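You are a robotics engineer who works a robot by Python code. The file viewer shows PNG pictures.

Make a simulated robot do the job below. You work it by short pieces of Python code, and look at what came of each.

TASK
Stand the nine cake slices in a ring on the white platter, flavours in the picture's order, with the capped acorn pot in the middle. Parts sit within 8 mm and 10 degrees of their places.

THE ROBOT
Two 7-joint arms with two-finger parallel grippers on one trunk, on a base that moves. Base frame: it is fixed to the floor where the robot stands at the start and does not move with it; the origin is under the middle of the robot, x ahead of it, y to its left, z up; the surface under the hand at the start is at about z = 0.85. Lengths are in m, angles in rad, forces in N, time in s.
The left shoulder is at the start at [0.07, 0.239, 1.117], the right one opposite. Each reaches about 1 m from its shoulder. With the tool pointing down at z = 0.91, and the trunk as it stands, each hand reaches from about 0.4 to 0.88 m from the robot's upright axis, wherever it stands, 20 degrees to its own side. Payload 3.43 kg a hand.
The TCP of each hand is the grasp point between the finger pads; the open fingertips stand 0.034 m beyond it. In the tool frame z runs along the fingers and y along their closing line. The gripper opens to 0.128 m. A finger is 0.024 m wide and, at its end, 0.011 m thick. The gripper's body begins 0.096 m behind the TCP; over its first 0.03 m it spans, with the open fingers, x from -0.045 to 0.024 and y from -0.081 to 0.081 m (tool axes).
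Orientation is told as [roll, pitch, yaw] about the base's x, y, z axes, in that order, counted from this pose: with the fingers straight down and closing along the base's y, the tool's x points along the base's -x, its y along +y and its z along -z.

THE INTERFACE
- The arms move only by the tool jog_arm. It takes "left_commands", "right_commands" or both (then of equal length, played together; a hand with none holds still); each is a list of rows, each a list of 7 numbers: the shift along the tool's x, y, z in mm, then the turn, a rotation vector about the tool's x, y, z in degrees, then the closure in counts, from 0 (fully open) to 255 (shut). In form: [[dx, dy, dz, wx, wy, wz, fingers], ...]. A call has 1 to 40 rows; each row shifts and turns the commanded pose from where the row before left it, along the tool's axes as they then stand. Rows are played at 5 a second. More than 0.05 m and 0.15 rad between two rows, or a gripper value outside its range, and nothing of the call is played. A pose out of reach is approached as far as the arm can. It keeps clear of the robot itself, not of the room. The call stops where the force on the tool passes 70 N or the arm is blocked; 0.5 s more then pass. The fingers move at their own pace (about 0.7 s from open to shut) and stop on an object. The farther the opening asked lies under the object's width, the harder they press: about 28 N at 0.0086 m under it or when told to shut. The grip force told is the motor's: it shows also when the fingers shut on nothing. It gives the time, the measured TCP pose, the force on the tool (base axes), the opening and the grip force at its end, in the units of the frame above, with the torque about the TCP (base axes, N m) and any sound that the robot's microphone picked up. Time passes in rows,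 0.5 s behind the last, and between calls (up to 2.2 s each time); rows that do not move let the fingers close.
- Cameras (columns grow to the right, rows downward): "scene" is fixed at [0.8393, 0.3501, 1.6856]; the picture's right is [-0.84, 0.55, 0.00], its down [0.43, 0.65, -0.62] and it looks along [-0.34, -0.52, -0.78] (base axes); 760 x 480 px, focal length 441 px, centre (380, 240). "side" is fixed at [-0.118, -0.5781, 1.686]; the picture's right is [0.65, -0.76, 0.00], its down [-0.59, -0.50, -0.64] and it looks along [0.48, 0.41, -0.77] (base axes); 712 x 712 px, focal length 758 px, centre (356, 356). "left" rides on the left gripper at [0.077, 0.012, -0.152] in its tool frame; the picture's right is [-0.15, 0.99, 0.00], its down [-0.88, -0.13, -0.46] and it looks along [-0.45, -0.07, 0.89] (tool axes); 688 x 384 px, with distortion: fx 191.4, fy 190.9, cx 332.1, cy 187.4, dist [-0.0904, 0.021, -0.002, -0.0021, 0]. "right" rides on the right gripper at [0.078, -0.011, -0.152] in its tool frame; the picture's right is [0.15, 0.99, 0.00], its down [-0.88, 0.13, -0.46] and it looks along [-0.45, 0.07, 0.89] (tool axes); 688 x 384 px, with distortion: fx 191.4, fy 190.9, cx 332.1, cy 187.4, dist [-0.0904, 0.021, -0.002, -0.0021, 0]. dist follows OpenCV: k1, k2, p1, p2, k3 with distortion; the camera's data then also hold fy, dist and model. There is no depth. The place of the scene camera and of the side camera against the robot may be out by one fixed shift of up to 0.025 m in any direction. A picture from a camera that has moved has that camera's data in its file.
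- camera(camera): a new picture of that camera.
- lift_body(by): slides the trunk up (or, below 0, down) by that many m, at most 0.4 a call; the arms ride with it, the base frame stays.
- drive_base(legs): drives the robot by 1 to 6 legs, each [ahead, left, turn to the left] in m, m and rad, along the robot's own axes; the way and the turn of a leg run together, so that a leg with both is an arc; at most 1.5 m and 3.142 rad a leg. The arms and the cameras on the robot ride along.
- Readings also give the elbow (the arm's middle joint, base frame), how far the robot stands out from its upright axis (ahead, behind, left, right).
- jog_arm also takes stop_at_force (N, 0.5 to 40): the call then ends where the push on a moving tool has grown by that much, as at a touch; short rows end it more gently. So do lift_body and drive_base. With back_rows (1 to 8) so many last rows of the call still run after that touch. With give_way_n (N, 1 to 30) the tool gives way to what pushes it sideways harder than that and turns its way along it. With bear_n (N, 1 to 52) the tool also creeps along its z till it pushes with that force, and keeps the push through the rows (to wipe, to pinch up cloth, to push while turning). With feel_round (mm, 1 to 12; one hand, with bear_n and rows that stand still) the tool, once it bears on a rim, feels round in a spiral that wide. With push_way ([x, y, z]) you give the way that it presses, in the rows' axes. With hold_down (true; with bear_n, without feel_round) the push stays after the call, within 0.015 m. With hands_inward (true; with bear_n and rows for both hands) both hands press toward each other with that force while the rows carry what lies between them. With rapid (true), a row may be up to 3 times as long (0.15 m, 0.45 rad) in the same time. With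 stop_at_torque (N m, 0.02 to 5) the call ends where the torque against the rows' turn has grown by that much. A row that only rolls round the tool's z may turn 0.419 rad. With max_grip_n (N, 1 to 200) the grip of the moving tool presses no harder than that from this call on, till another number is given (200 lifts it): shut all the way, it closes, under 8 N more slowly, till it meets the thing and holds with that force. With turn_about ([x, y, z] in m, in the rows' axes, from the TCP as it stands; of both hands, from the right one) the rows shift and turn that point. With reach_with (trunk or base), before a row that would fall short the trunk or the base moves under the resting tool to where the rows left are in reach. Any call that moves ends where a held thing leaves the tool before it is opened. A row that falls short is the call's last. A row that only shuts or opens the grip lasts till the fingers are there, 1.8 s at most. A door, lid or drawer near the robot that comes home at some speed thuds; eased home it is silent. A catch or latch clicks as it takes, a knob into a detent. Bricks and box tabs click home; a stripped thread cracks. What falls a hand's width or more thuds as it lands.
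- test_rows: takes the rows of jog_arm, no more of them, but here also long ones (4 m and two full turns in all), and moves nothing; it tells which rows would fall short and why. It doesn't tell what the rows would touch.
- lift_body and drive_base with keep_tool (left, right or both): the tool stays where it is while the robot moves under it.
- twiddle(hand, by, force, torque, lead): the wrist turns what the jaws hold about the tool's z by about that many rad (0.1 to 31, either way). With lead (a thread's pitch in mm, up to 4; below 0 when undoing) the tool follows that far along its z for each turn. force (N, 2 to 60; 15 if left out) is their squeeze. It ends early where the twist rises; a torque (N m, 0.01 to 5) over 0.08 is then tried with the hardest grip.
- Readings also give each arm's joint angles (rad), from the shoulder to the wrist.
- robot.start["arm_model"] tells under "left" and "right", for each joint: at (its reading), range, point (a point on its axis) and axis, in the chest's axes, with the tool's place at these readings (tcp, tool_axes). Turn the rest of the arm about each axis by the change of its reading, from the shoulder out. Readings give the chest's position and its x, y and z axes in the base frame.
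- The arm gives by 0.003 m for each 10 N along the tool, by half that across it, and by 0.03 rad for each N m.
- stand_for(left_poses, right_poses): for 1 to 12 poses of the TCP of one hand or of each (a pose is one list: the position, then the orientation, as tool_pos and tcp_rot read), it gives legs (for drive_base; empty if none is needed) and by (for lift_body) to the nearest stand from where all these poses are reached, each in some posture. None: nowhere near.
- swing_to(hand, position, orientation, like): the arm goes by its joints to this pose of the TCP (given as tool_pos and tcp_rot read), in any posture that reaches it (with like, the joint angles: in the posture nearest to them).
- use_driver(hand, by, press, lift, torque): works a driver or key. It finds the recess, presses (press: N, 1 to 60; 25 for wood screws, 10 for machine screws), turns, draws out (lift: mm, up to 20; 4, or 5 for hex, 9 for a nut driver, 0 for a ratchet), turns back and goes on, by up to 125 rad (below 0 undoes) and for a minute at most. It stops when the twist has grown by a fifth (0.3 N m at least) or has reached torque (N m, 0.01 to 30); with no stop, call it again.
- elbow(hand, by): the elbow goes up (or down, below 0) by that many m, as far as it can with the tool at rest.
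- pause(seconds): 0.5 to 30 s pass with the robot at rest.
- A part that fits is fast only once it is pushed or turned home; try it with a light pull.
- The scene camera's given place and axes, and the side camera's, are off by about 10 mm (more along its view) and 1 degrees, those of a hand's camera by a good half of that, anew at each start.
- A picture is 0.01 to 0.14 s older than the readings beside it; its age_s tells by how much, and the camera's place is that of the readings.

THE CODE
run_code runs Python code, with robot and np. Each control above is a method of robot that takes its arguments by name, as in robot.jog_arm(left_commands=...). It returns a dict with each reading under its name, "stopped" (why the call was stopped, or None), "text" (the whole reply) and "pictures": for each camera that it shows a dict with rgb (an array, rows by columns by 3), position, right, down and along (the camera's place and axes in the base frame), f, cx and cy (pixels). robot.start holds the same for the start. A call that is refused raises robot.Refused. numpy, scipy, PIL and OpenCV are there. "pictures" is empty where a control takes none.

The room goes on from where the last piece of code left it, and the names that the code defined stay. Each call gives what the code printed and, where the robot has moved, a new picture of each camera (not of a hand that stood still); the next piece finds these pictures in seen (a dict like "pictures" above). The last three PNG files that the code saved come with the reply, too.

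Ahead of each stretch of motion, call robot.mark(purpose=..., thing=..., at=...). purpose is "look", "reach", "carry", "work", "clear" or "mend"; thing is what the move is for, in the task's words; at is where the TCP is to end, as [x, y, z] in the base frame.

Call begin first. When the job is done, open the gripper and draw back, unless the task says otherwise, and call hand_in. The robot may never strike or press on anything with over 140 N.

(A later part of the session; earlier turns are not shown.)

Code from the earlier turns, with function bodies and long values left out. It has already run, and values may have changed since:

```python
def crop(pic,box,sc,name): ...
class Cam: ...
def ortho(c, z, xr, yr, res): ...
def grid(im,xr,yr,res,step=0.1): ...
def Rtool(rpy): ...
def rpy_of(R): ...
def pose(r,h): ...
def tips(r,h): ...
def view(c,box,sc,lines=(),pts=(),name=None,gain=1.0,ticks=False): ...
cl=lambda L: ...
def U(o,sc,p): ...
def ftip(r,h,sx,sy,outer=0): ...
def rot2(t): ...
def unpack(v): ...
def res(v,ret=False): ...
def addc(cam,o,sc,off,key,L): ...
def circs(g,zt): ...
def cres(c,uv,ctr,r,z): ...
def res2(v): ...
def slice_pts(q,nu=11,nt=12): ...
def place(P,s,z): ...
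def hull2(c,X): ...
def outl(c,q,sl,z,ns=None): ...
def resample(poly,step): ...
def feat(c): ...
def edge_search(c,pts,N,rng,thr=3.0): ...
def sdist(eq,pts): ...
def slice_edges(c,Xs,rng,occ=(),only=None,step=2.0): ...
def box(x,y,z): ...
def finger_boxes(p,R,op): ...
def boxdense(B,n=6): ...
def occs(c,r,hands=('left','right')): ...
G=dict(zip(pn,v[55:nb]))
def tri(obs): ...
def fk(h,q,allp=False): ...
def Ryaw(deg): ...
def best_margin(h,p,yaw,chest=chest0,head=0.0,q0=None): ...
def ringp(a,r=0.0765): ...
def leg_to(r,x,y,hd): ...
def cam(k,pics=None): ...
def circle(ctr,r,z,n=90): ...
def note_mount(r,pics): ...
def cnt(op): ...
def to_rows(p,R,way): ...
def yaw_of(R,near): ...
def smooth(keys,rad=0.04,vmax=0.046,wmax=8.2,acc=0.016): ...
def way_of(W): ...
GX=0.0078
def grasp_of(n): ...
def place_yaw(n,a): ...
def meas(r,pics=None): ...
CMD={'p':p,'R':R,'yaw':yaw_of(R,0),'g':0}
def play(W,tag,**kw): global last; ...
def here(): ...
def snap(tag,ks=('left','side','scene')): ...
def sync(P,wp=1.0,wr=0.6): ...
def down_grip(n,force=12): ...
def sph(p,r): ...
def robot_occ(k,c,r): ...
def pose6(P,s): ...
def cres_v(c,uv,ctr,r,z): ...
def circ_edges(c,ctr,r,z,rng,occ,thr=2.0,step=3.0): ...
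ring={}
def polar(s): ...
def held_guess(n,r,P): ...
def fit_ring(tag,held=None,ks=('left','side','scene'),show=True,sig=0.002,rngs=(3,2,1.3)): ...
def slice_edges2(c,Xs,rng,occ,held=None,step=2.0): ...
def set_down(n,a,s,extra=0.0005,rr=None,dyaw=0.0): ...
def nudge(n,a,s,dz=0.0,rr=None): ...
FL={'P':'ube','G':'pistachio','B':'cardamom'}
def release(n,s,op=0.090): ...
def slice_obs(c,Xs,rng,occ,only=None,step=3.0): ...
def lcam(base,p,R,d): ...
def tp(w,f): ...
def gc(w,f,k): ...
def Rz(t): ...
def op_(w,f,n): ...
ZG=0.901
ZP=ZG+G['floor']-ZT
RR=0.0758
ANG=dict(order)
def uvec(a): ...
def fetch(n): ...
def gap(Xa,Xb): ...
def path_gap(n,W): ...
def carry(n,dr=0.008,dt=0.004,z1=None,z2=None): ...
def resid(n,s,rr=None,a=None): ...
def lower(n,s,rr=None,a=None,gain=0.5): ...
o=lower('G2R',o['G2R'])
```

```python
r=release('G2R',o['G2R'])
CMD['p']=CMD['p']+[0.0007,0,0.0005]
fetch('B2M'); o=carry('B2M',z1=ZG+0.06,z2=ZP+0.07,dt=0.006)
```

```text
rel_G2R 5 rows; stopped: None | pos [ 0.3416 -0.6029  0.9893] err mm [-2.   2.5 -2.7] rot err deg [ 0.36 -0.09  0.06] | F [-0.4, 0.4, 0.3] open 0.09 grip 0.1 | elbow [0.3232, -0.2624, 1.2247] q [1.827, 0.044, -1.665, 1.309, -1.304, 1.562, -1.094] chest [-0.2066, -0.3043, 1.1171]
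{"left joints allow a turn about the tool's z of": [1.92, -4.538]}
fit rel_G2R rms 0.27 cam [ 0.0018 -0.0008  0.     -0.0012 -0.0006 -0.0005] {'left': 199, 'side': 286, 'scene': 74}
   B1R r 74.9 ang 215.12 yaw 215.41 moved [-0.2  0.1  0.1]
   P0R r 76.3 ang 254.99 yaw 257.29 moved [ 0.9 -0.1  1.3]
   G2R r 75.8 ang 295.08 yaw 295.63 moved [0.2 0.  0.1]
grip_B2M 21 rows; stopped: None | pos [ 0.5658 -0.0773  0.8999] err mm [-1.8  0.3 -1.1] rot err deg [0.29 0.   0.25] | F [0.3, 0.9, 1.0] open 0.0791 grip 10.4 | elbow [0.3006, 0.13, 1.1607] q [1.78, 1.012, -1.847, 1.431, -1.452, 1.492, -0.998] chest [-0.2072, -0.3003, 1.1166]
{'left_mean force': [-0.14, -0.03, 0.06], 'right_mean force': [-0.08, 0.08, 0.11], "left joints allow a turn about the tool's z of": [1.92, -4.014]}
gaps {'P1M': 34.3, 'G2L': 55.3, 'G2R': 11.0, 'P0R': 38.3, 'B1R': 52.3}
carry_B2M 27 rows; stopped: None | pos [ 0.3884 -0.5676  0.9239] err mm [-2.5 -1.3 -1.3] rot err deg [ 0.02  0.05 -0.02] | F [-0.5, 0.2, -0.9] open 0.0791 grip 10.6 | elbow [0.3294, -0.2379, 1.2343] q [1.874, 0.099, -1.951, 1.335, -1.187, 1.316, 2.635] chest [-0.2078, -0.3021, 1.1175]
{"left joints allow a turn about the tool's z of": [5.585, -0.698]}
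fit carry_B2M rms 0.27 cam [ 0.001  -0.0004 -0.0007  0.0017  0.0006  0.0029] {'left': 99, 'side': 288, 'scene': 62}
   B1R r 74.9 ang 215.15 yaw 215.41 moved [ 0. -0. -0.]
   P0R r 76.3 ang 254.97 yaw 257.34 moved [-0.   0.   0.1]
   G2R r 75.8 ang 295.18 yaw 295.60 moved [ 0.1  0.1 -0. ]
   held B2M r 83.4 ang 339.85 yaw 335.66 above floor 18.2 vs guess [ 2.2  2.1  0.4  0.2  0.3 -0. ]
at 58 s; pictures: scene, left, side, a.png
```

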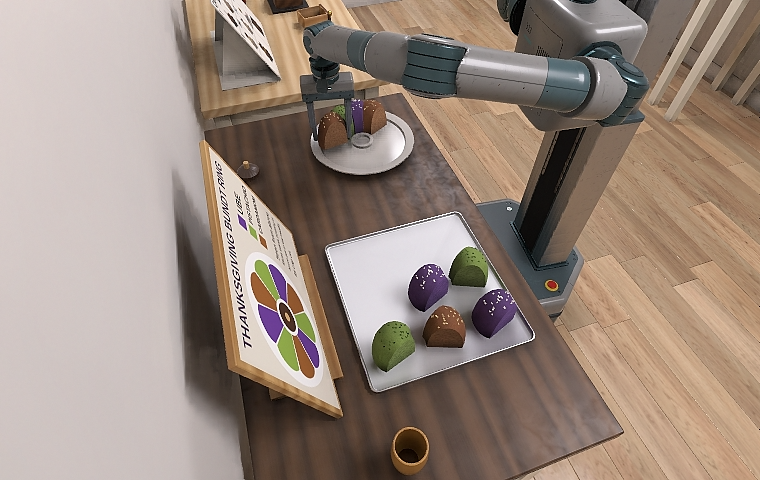

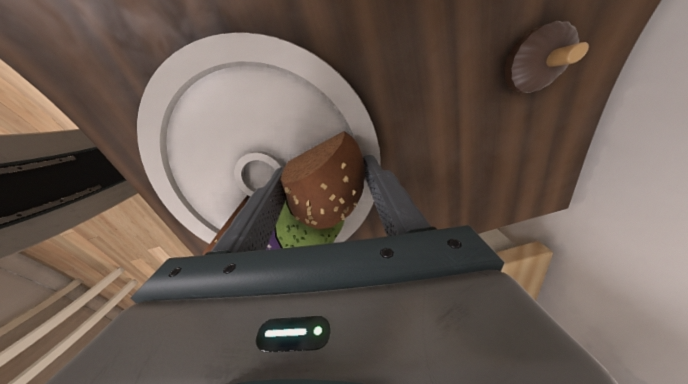

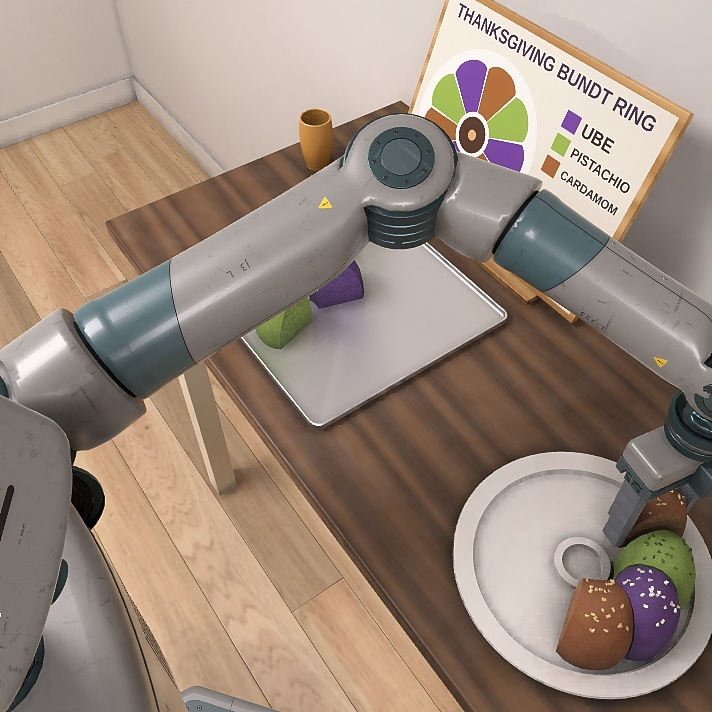

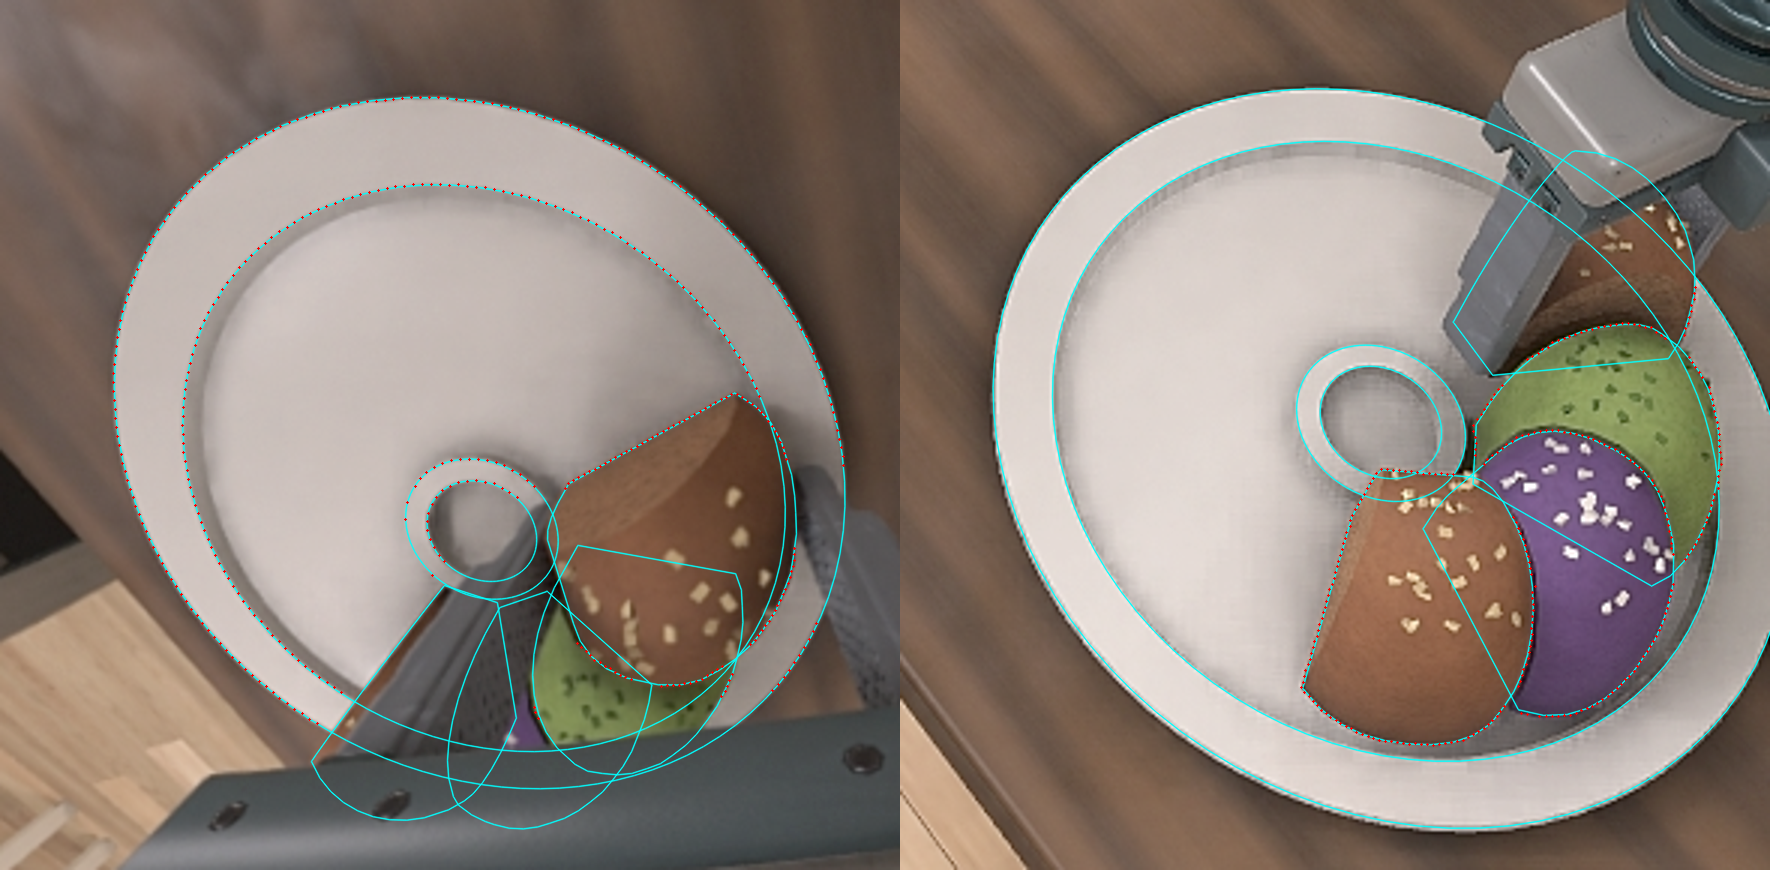

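```python
def from_polar(r,a,y): 
    th=np.radians(y); return np.r_[ringp(a,r/1000)-rot2(th)@[GX,0],th]
ring['P0R']=from_polar(76.5,254.3,256.0)
def release(n,s,op=0.090):
    h=np.array(here()); g=cnt(op); top=h.copy(); top[2]=0.994; top[4]=g; h[4]=g
    robot.mark(purpose='clear',thing=FL[n[0]]+' cake slice',at=[float(x) for x in top[:3]])
    W=np.vstack([h,smooth([h,top],vmax=0.03,acc=0.007)])
    r=play(W,'rel_'+n); ring[n]=np.array(s[:3]); snap('rel_'+n); o=fit_ring('rel_'+n,sig=0.001,rngs=(2,1.3)); ring[n]=o[n]; return o
o=lower('B2M',o['B2M'],rr=0.0762,a=335.5)
```

```text
in_B2M 4 rows; stopped: None | pos [ 0.3822 -0.5688  0.91  ] err mm [ 0.3  0.3 -1.5] rot err deg [0.13 0.   0.14] | F [-0.6, -0.5, -1.7] open 0.0791 grip 10.7 | elbow [0.3333, -0.2418, 1.232] q [1.861, 0.096, -1.962, 1.358, -1.201, 1.293, 2.66] chest [-0.2077, -0.3022, 1.1175]
{"left joints allow a turn about the tool's z of": [5.585, -0.349]}
fit in_B2M rms 0.28 cam [ 0.0004  0.0004 -0.0021  0.0013 -0.0001 -0.0007] {'left': 101, 'side': 260, 'scene': 58}
   B1R r 74.9 ang 215.14 yaw 215.41 moved [ 0. -0. -0.]
   P0R r 76.4 ang 254.68 yaw 256.10 moved [0.5 0.  0.1]
   G2R r 75.9 ang 295.19 yaw 295.58 moved [ 0.2  0.  -0. ]
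   held B2M r 77.0 ang 337.68 yaw 335.61 above floor 5.8 vs guess [1.5 2.4 0.4 2.  0.1 0.1]
 residual [-1.9 -2.3] -0.11 5.8
Traceback (most recent call last):
  File "code32", line 10, in <module>
    o=lower('B2M',o['B2M'],rr=0.0762,a=335.5)
  File "code30", line 8, in lower
    d,dy,dz=resid(n,o[n],rr,a); print(' residual',np.round(d*1000,1),round(dy,2),round(dz*1000,1)); assert np.linalg.norm(d)<0.003 and 0.001<dz<0.0075
                                                                                                           ^^^^^^^^^^^^^^^^^^^^^^^^^^^^^^^^^^^^^^^^^^^
AssertionError
at 60 s; pictures: scene, left, side, a.png
```

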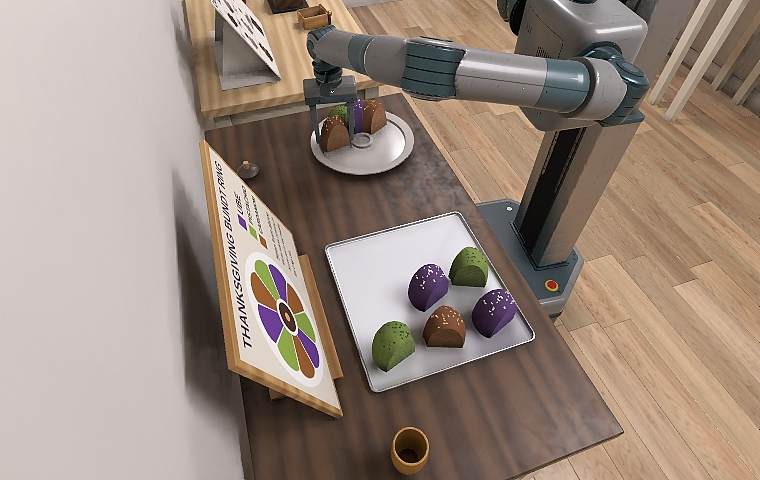

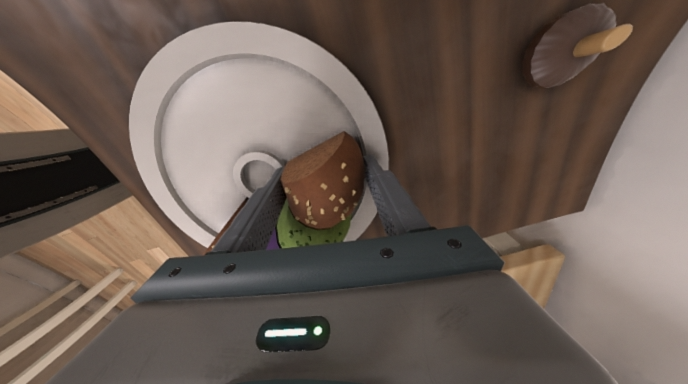

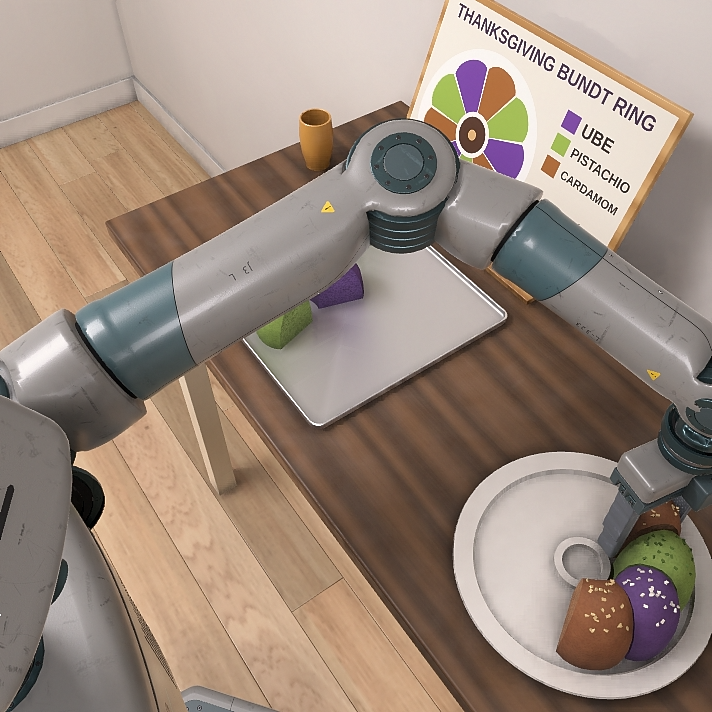

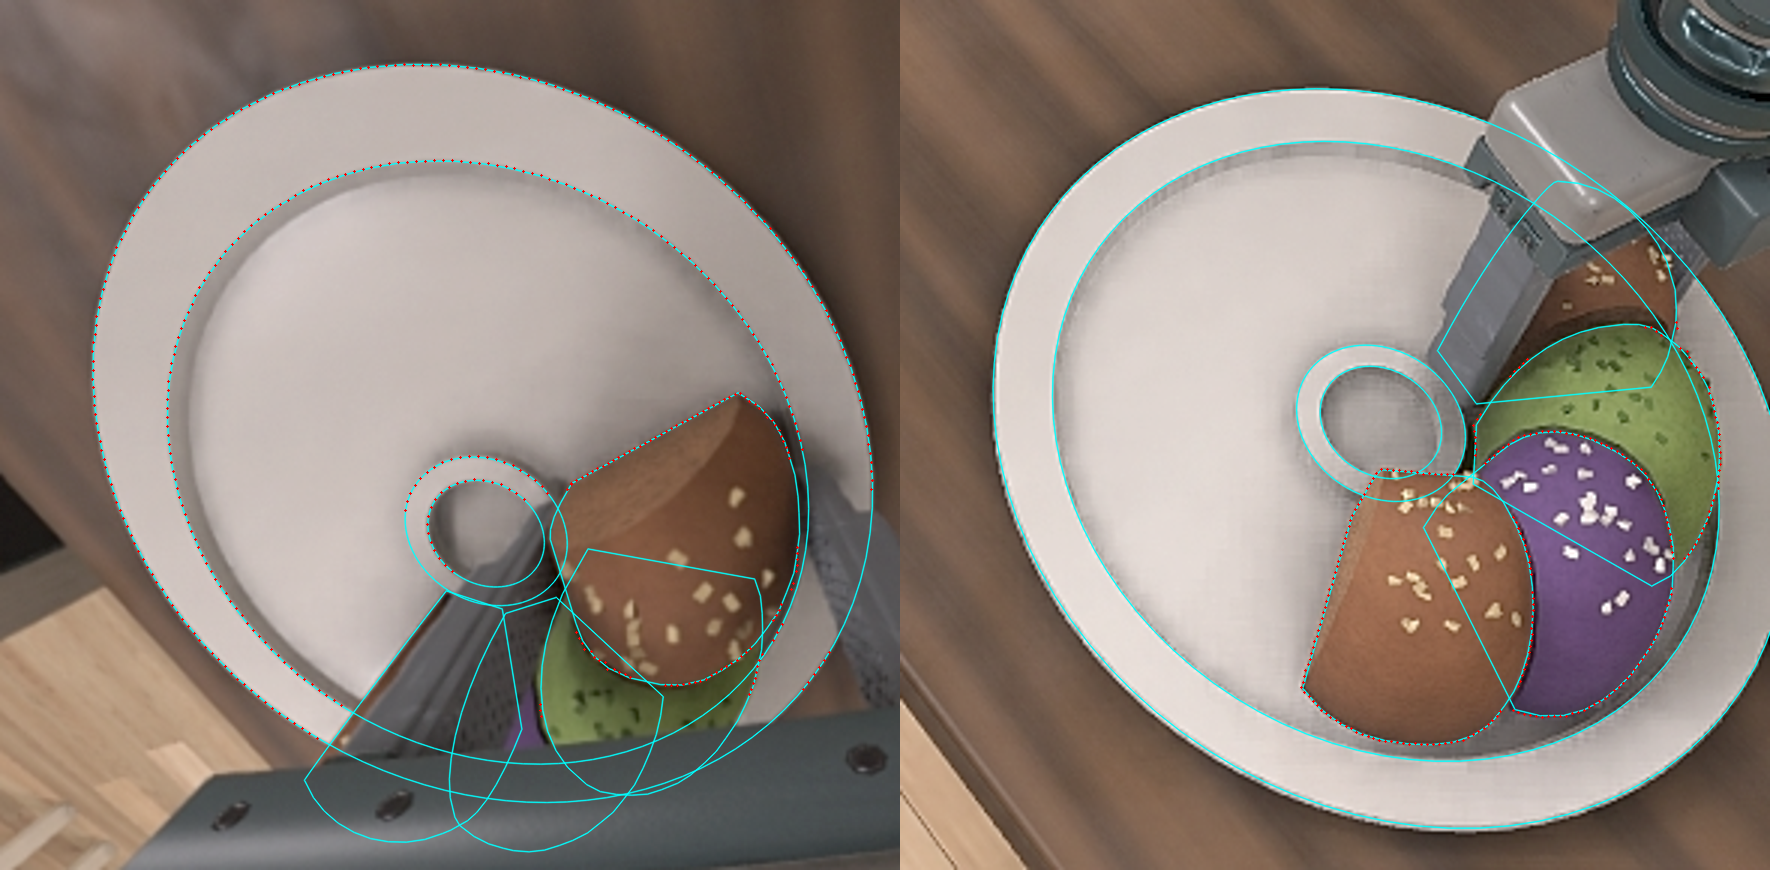

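```python
def finish(n,s,rr=None,a=None):
    d,dy,dz=resid(n,s,rr,a); L=np.linalg.norm(d); gain=0.5 if L<0.001 else (L-0.0005)/L
    print(' residual',np.round(d*1000,1),round(dy,2),round(dz*1000,1)); assert L<0.0045 and 0.001<dz<0.0085
    h=np.array(here()); e=h+[d[0]*gain,d[1]*gain,-(dz+0.0003),dy*0.5,0]; m=e+[0,0,dz*0.7,0,0]
    r=play(np.array([m,e+[0,0,dz*0.3,0,0],e,e,e]),'down_'+n,stop_at_force=7); snap('down_'+n); return fit_ring('down_'+n,n,sig=0.0007)
def lower(n,s,rr=None,a=None):
    d,dy,dz=resid(n,s,rr,a); h=np.array(here())
    e=h+[d[0],d[1],-(dz-0.0045),dy,0]; m=e+[0,0,0.007,0,0]
    W=smooth([h,m,e],rad=0.004,vmax=0.005,acc=0.0015,wmax=2)
    r=play(W,'in_'+n,stop_at_force=6); snap('in_'+n); o=fit_ring('in_'+n,n,sig=0.0007)
    assert r['stopped'] is None
    return finish(n,o[n],rr,a)
o=fit_ring('in_B2M','B2M',sig=0.0007,show=False); o=finish('B2M',o['B2M'],rr=0.0762,a=335.4)
```

```text
fit in_B2M rms 0.28 cam [ 0.0004  0.0004 -0.0021  0.0013 -0.0001 -0.0007] {'left': 101, 'side': 260, 'scene': 58}
   B1R r 74.9 ang 215.14 yaw 215.41 moved [ 0. -0. -0.]
   P0R r 76.4 ang 254.68 yaw 256.10 moved [0.5 0.  0.1]
   G2R r 75.9 ang 295.19 yaw 295.58 moved [ 0.2  0.  -0. ]
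   held B2M r 77.0 ang 337.68 yaw 335.61 above floor 5.8 vs guess [1.5 2.4 0.4 2.  0.1 0.1]
 residual [-2.  -2.5] -0.21 5.8
down_B2M 5 rows; stopped: None | pos [ 0.3803 -0.5702  0.9056] err mm [0.1 1.  0.1] rot err deg [-0.02 -0.05  0.24] | F [-1.1, 0.1, 4.0] open 0.0791 grip 10.9 | elbow [0.3337, -0.2415, 1.2274] q [1.855, 0.091, -1.963, 1.36, -1.206, 1.286, 2.667] chest [-0.207, -0.3026, 1.1174]
{'left_mean force': [-1.45, 0.36, 3.5], 'right_mean force': [0.0, -0.15, -0.18], "left joints allow a turn about the tool's z of": [5.585, -0.349]}
fit down_B2M rms 0.24 cam [ 0.0004  0.0001  0.0001 -0.0007  0.0012  0.0005] {'left': 120, 'side': 249, 'scene': 55}
   B1R r 74.8 ang 215.15 yaw 215.34 moved [ 0.1 -0.  -0.1]
   P0R r 76.4 ang 254.69 yaw 256.10 moved [0.5 0.  0.1]
   G2R r 76.0 ang 295.14 yaw 295.67 moved [ 0.1 -0.1  0. ]
   held B2M r 76.1 ang 335.88 yaw 335.57 above floor 1.0 vs guess [ 1.4  1.8  0.3  0.6  0.  -0. ]
at 61 s; pictures: scene, left, side, a.png
```

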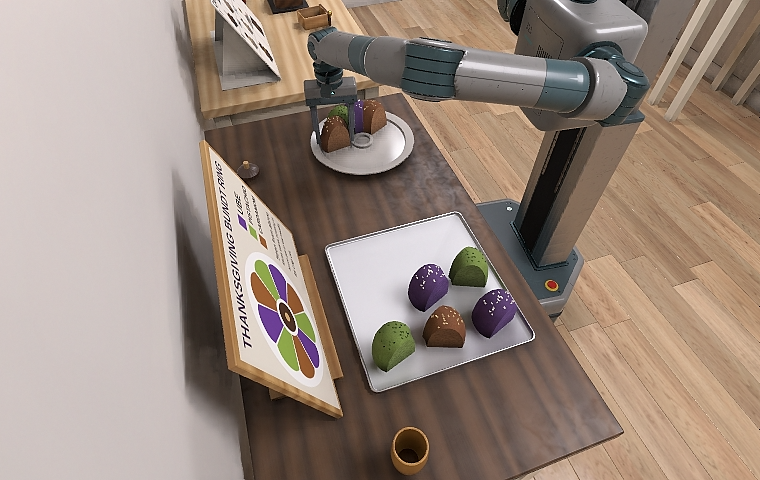

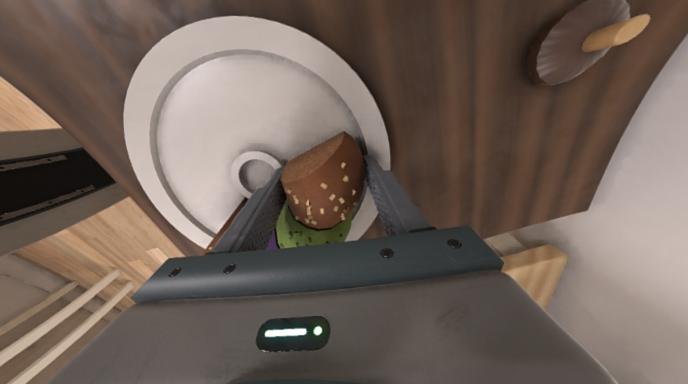

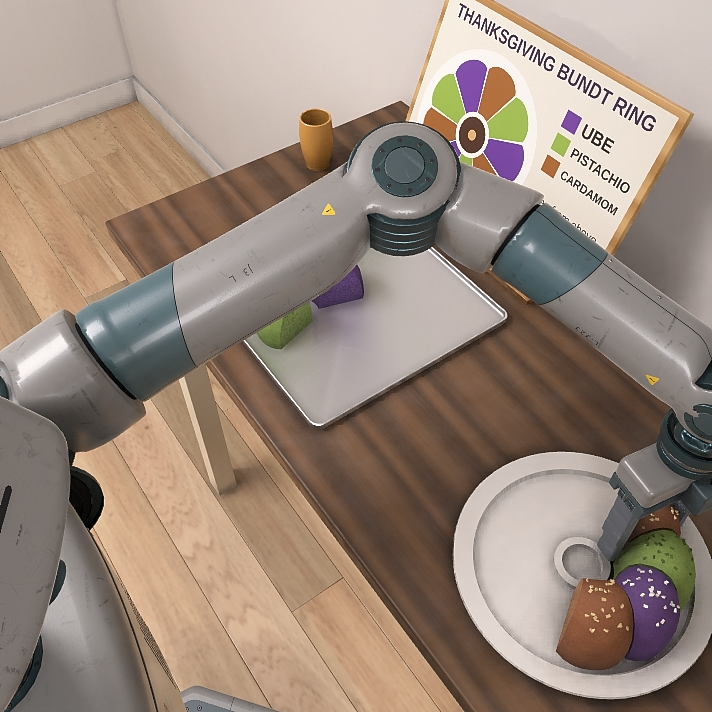

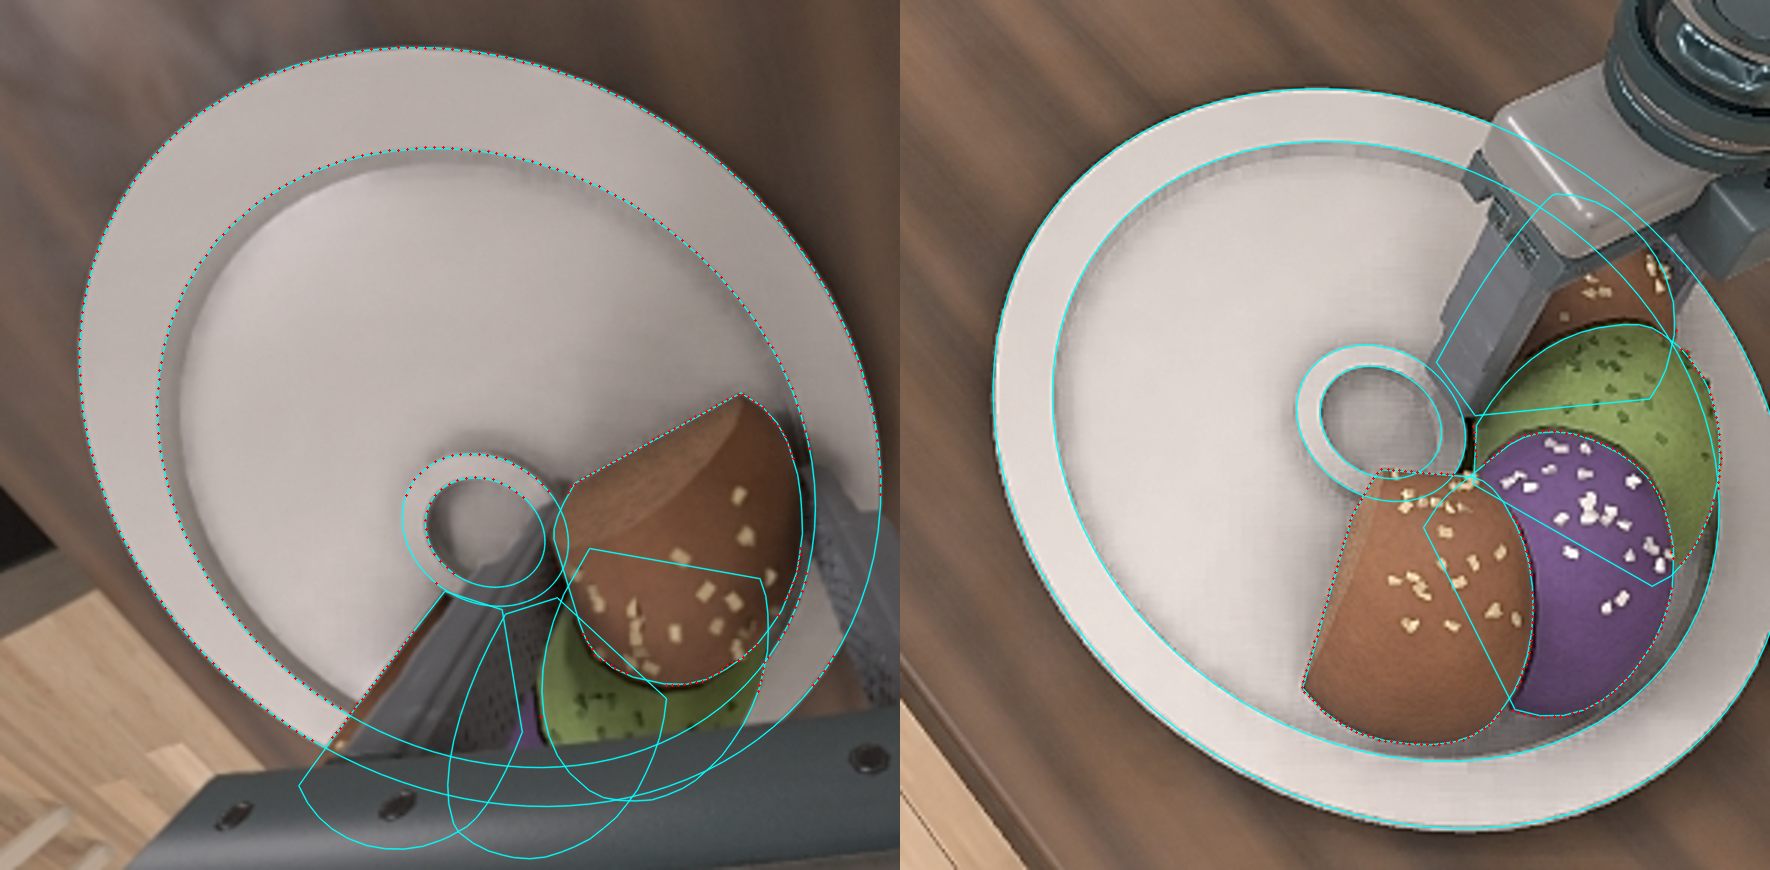

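```python
release('B2M',o['B2M'])
CMD['p']=CMD['p']+[-0.0006,0,-0.0005]
fetch('P1M'); o=carry('P1M',z1=ZG+0.06,z2=ZP+0.06,dt=0.006)
```

```text
rel_B2M 7 rows; stopped: None | pos [ 0.3794 -0.5709  0.9924] err mm [-0.8  0.3 -1.6] rot err deg [0.02 0.05 0.13] | F [-0.2, -0.4, -0.3] open 0.0904 grip 0.2 | elbow [0.3214, -0.2373, 1.27] q [1.958, 0.094, -1.897, 1.316, -1.122, 1.408, 2.627] chest [-0.2066, -0.3029, 1.1173]
{"left joints allow a turn about the tool's z of": [5.585, -0.698]}
fit rel_B2M rms 0.27 cam [ 0.0014 -0.0018 -0.0008  0.0007 -0.0009 -0.0035] {'left': 157, 'side': 313, 'scene': 74}
   B1R r 74.8 ang 215.14 yaw 215.43 moved [0. 0. 0.]
   P0R r 76.3 ang 254.69 yaw 256.13 moved [0.5 0.1 0.1]
   G2R r 75.7 ang 295.12 yaw 295.35 moved [ 0.   0.1 -0.3]
   B2M r 76.3 ang 335.66 yaw 335.75 moved [ 0.1 -0.4  0.2]
grip_P1M 29 rows; stopped: None | pos [ 0.4618 -0.0337  0.8997] err mm [ 1.   1.7 -1.3] rot err deg [-0.01  0.24  0.24] | F [-0.2, 0.3, -0.4] open 0.079 grip 10.6 | elbow [0.2308, 0.2148, 1.1498] q [1.803, 1.265, -1.808, 1.829, -1.508, 1.539, -0.848] chest [-0.2066, -0.3006, 1.1169]
{'left_mean force': [0.05, -0.16, -0.09], 'right_mean force': [-0.13, -0.1, 0.04], "left joints allow a turn about the tool's z of": [2.094, -3.84]}
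gaps {'G0M': 19.8, 'B1L': 38.9, 'B2M': 10.5, 'G2R': 36.7, 'P0R': 53.4}
carry_P1M 17 rows; stopped: None | pos [ 0.3913 -0.5086  0.9269] err mm [-0.3  0.2  1.7] rot err deg [0.25 0.19 0.11] | F [-1.3, 0.3, -1.1] open 0.079 grip 11.1 | elbow [0.3598, -0.1706, 1.194] q [1.772, 0.274, -1.747, 1.508, -1.37, 1.466, 0.271] chest [-0.2076, -0.3028, 1.1165]
{"left joints allow a turn about the tool's z of": [3.142, -2.793]}
fit carry_P1M rms 0.45 cam [-0.0003 -0.0013  0.      0.0001  0.0085 -0.0007] {'left': 451, 'side': 360, 'scene': 26}
   B1R r 74.9 ang 215.17 yaw 215.47 moved [ 0.  -0.   0.1]
   P0R r 76.3 ang 254.72 yaw 255.91 moved [ 0.6  0.  -0.1]
   G2R r 75.8 ang 295.37 yaw 295.50 moved [ 0.4  0.2 -0.1]
   B2M r 76.6 ang 334.85 yaw 332.79 moved [-0.  -0.7 -3. ]
   held P1M r 84.5 ang 17.93 yaw 14.99 above floor 20.7 vs guess [ 0.8 -2.7 -0.3 -0.3 -0.   0.2]
at 76 s; pictures: scene, left, side, a.png
```

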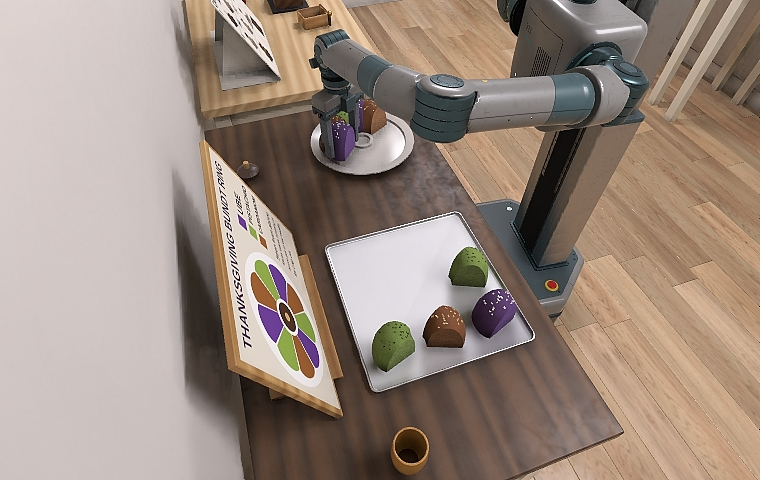

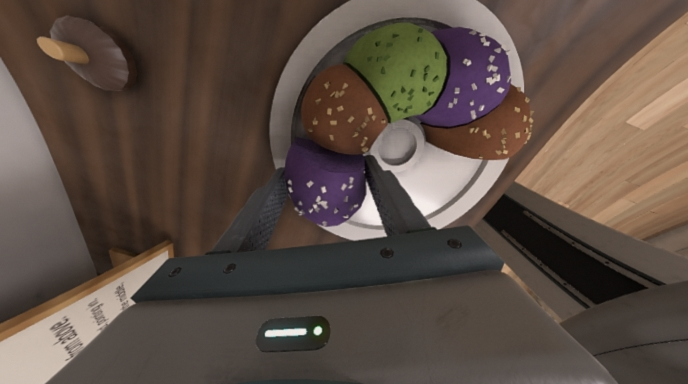

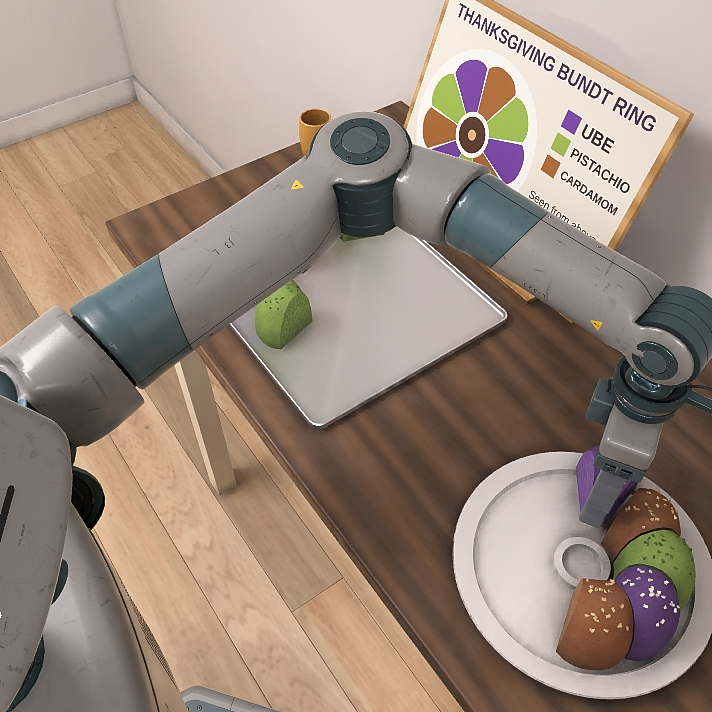

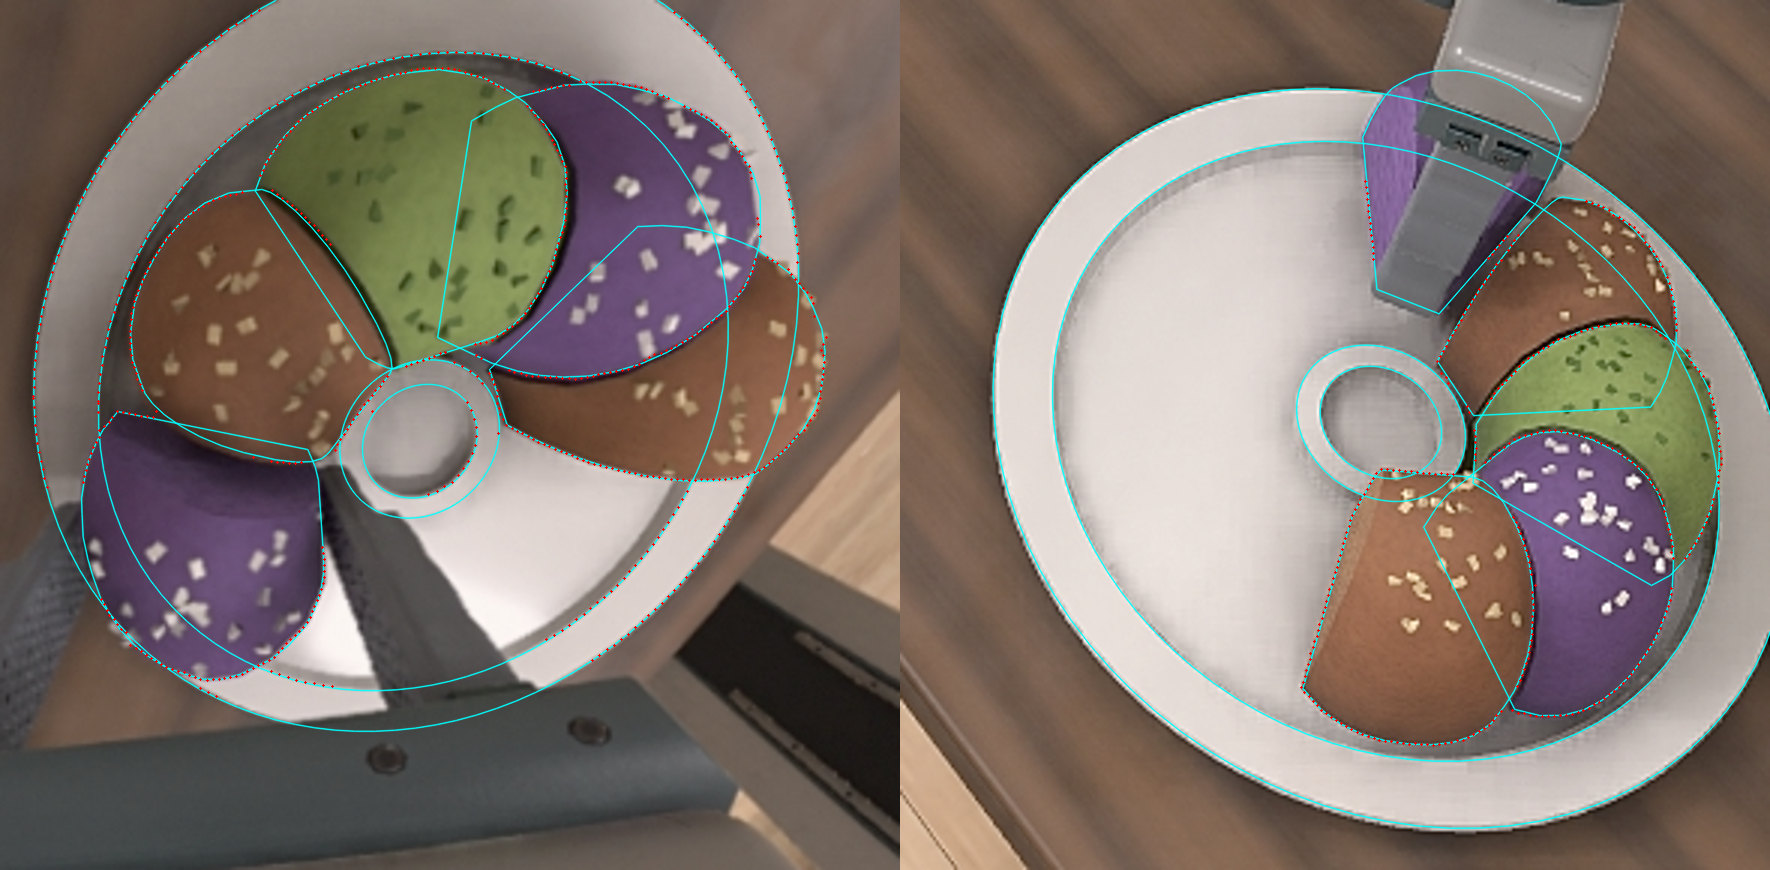

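```python
def slice_edges2(c,Xs,rng,occ,held=None,step=2.0):
    hs={n:hull2(c,X) for n,X in Xs.items()}; out={}
    for n in Xs:
        pts,N=resample(hs[n][0],step); e,ok=edge_search(c,pts,N,rng)
        for m in Xs:
            if m!=n: ok&=sdist(hs[m][1],pts)>3.0
        for q in occ: ok&=sdist(q,pts)>2.5
        out[n]=e[ok]
    return out
o=fit_ring('carry_P1M','P1M',sig=0.0005)
assert abs(np.degrees(o['B2M'][2]-ring['B2M'][2]))<1.5
o=lower('P1M',o['P1M'])
```

```text
fit carry_P1M rms 0.3 cam [ 0.0008 -0.001  -0.0006  0.0007  0.004  -0.0001] {'left': 331, 'side': 247, 'scene': 26}
   B1R r 75.0 ang 214.92 yaw 215.38 moved [-0.2  0.2 -0. ]
   P0R r 76.5 ang 254.55 yaw 255.88 moved [ 0.3 -0.1 -0.1]
   G2R r 75.9 ang 295.01 yaw 295.67 moved [-0.  -0.1  0. ]
   B2M r 76.6 ang 335.69 yaw 335.68 moved [ 0.2 -0.  -0.1]
   held P1M r 84.4 ang 17.99 yaw 14.99 above floor 21.1 vs guess [ 0.7 -2.6 -0.3  0.1 -0.1  0.1]
in_P1M 5 rows; stopped: None | pos [ 0.385  -0.5132  0.9092] err mm [0.6 1.8 0.6] rot err deg [ 0.25  0.19 -0.1 ] | F [0.0, 1.3, -0.9] open 0.079 grip 10.2 | elbow [0.3601, -0.1764, 1.1866] q [1.747, 0.264, -1.758, 1.518, -1.391, 1.443, 0.291] chest [-0.2076, -0.3028, 1.1165]
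{"left joints allow a turn about the tool's z of": [3.316, -2.793]}
fit in_P1M rms 0.3 cam [0.0014 0.0003 0.0004 0.0006 0.0009 0.0003] {'left': 342, 'side': 216, 'scene': 21}
   B1R r 75.0 ang 214.89 yaw 215.36 moved [-0.2  0.2 -0.1]
   P0R r 76.6 ang 254.68 yaw 255.82 moved [ 0.5 -0.2 -0.2]
   G2R r 75.9 ang 295.06 yaw 295.99 moved [-0.  -0.2  0.4]
   B2M r 76.7 ang 335.61 yaw 335.45 moved [ 0.3 -0.2 -0.3]
   held P1M r 76.9 ang 16.62 yaw 15.87 above floor 3.3 vs guess [ 0.5 -1.4  0.6 -0.2  0.1 -0.2]
 residual [-0.5 -2.1] -0.67 3.3
down_P1M 5 rows; stopped: None | pos [ 0.3842 -0.5155  0.9061] err mm [0.1 1.1 1.1] rot err deg [0.03 0.13 0.3 ] | F [-0.5, 0.0, 0.3] open 0.079 grip 10.1 | elbow [0.3559, -0.1768, 1.1833] q [1.742, 0.26, -1.758, 1.517, -1.396, 1.438, 0.293] chest [-0.2078, -0.3029, 1.1166]
{'left_mean force': [-0.26, -0.35, 0.8], 'right_mean force': [-0.15, 0.59, 0.31], "left joints allow a turn about the tool's z of": [3.316, -2.793]}
fit down_P1M rms 0.3 cam [ 0.0003 -0.0004  0.0004  0.0006  0.0001 -0.0004] {'left': 346, 'side': 211, 'scene': 23}
   B1R r 74.8 ang 214.91 yaw 215.33 moved [-0.1  0.2 -0.1]
   P0R r 76.6 ang 254.64 yaw 255.72 moved [ 0.4 -0.3 -0.3]
   G2R r 75.9 ang 294.92 yaw 296.02 moved [-0.2 -0.2  0.4]
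   B2M r 76.7 ang 335.59 yaw 335.58 moved [ 0.3 -0.2 -0.2]
   held P1M r 76.0 ang 15.01 yaw 15.90 above floor -0.3 vs guess [ 1.4 -1.6  0.6 -0.5  0.2 -0.1]
at 79 s; pictures: scene, left, side, a.png
```

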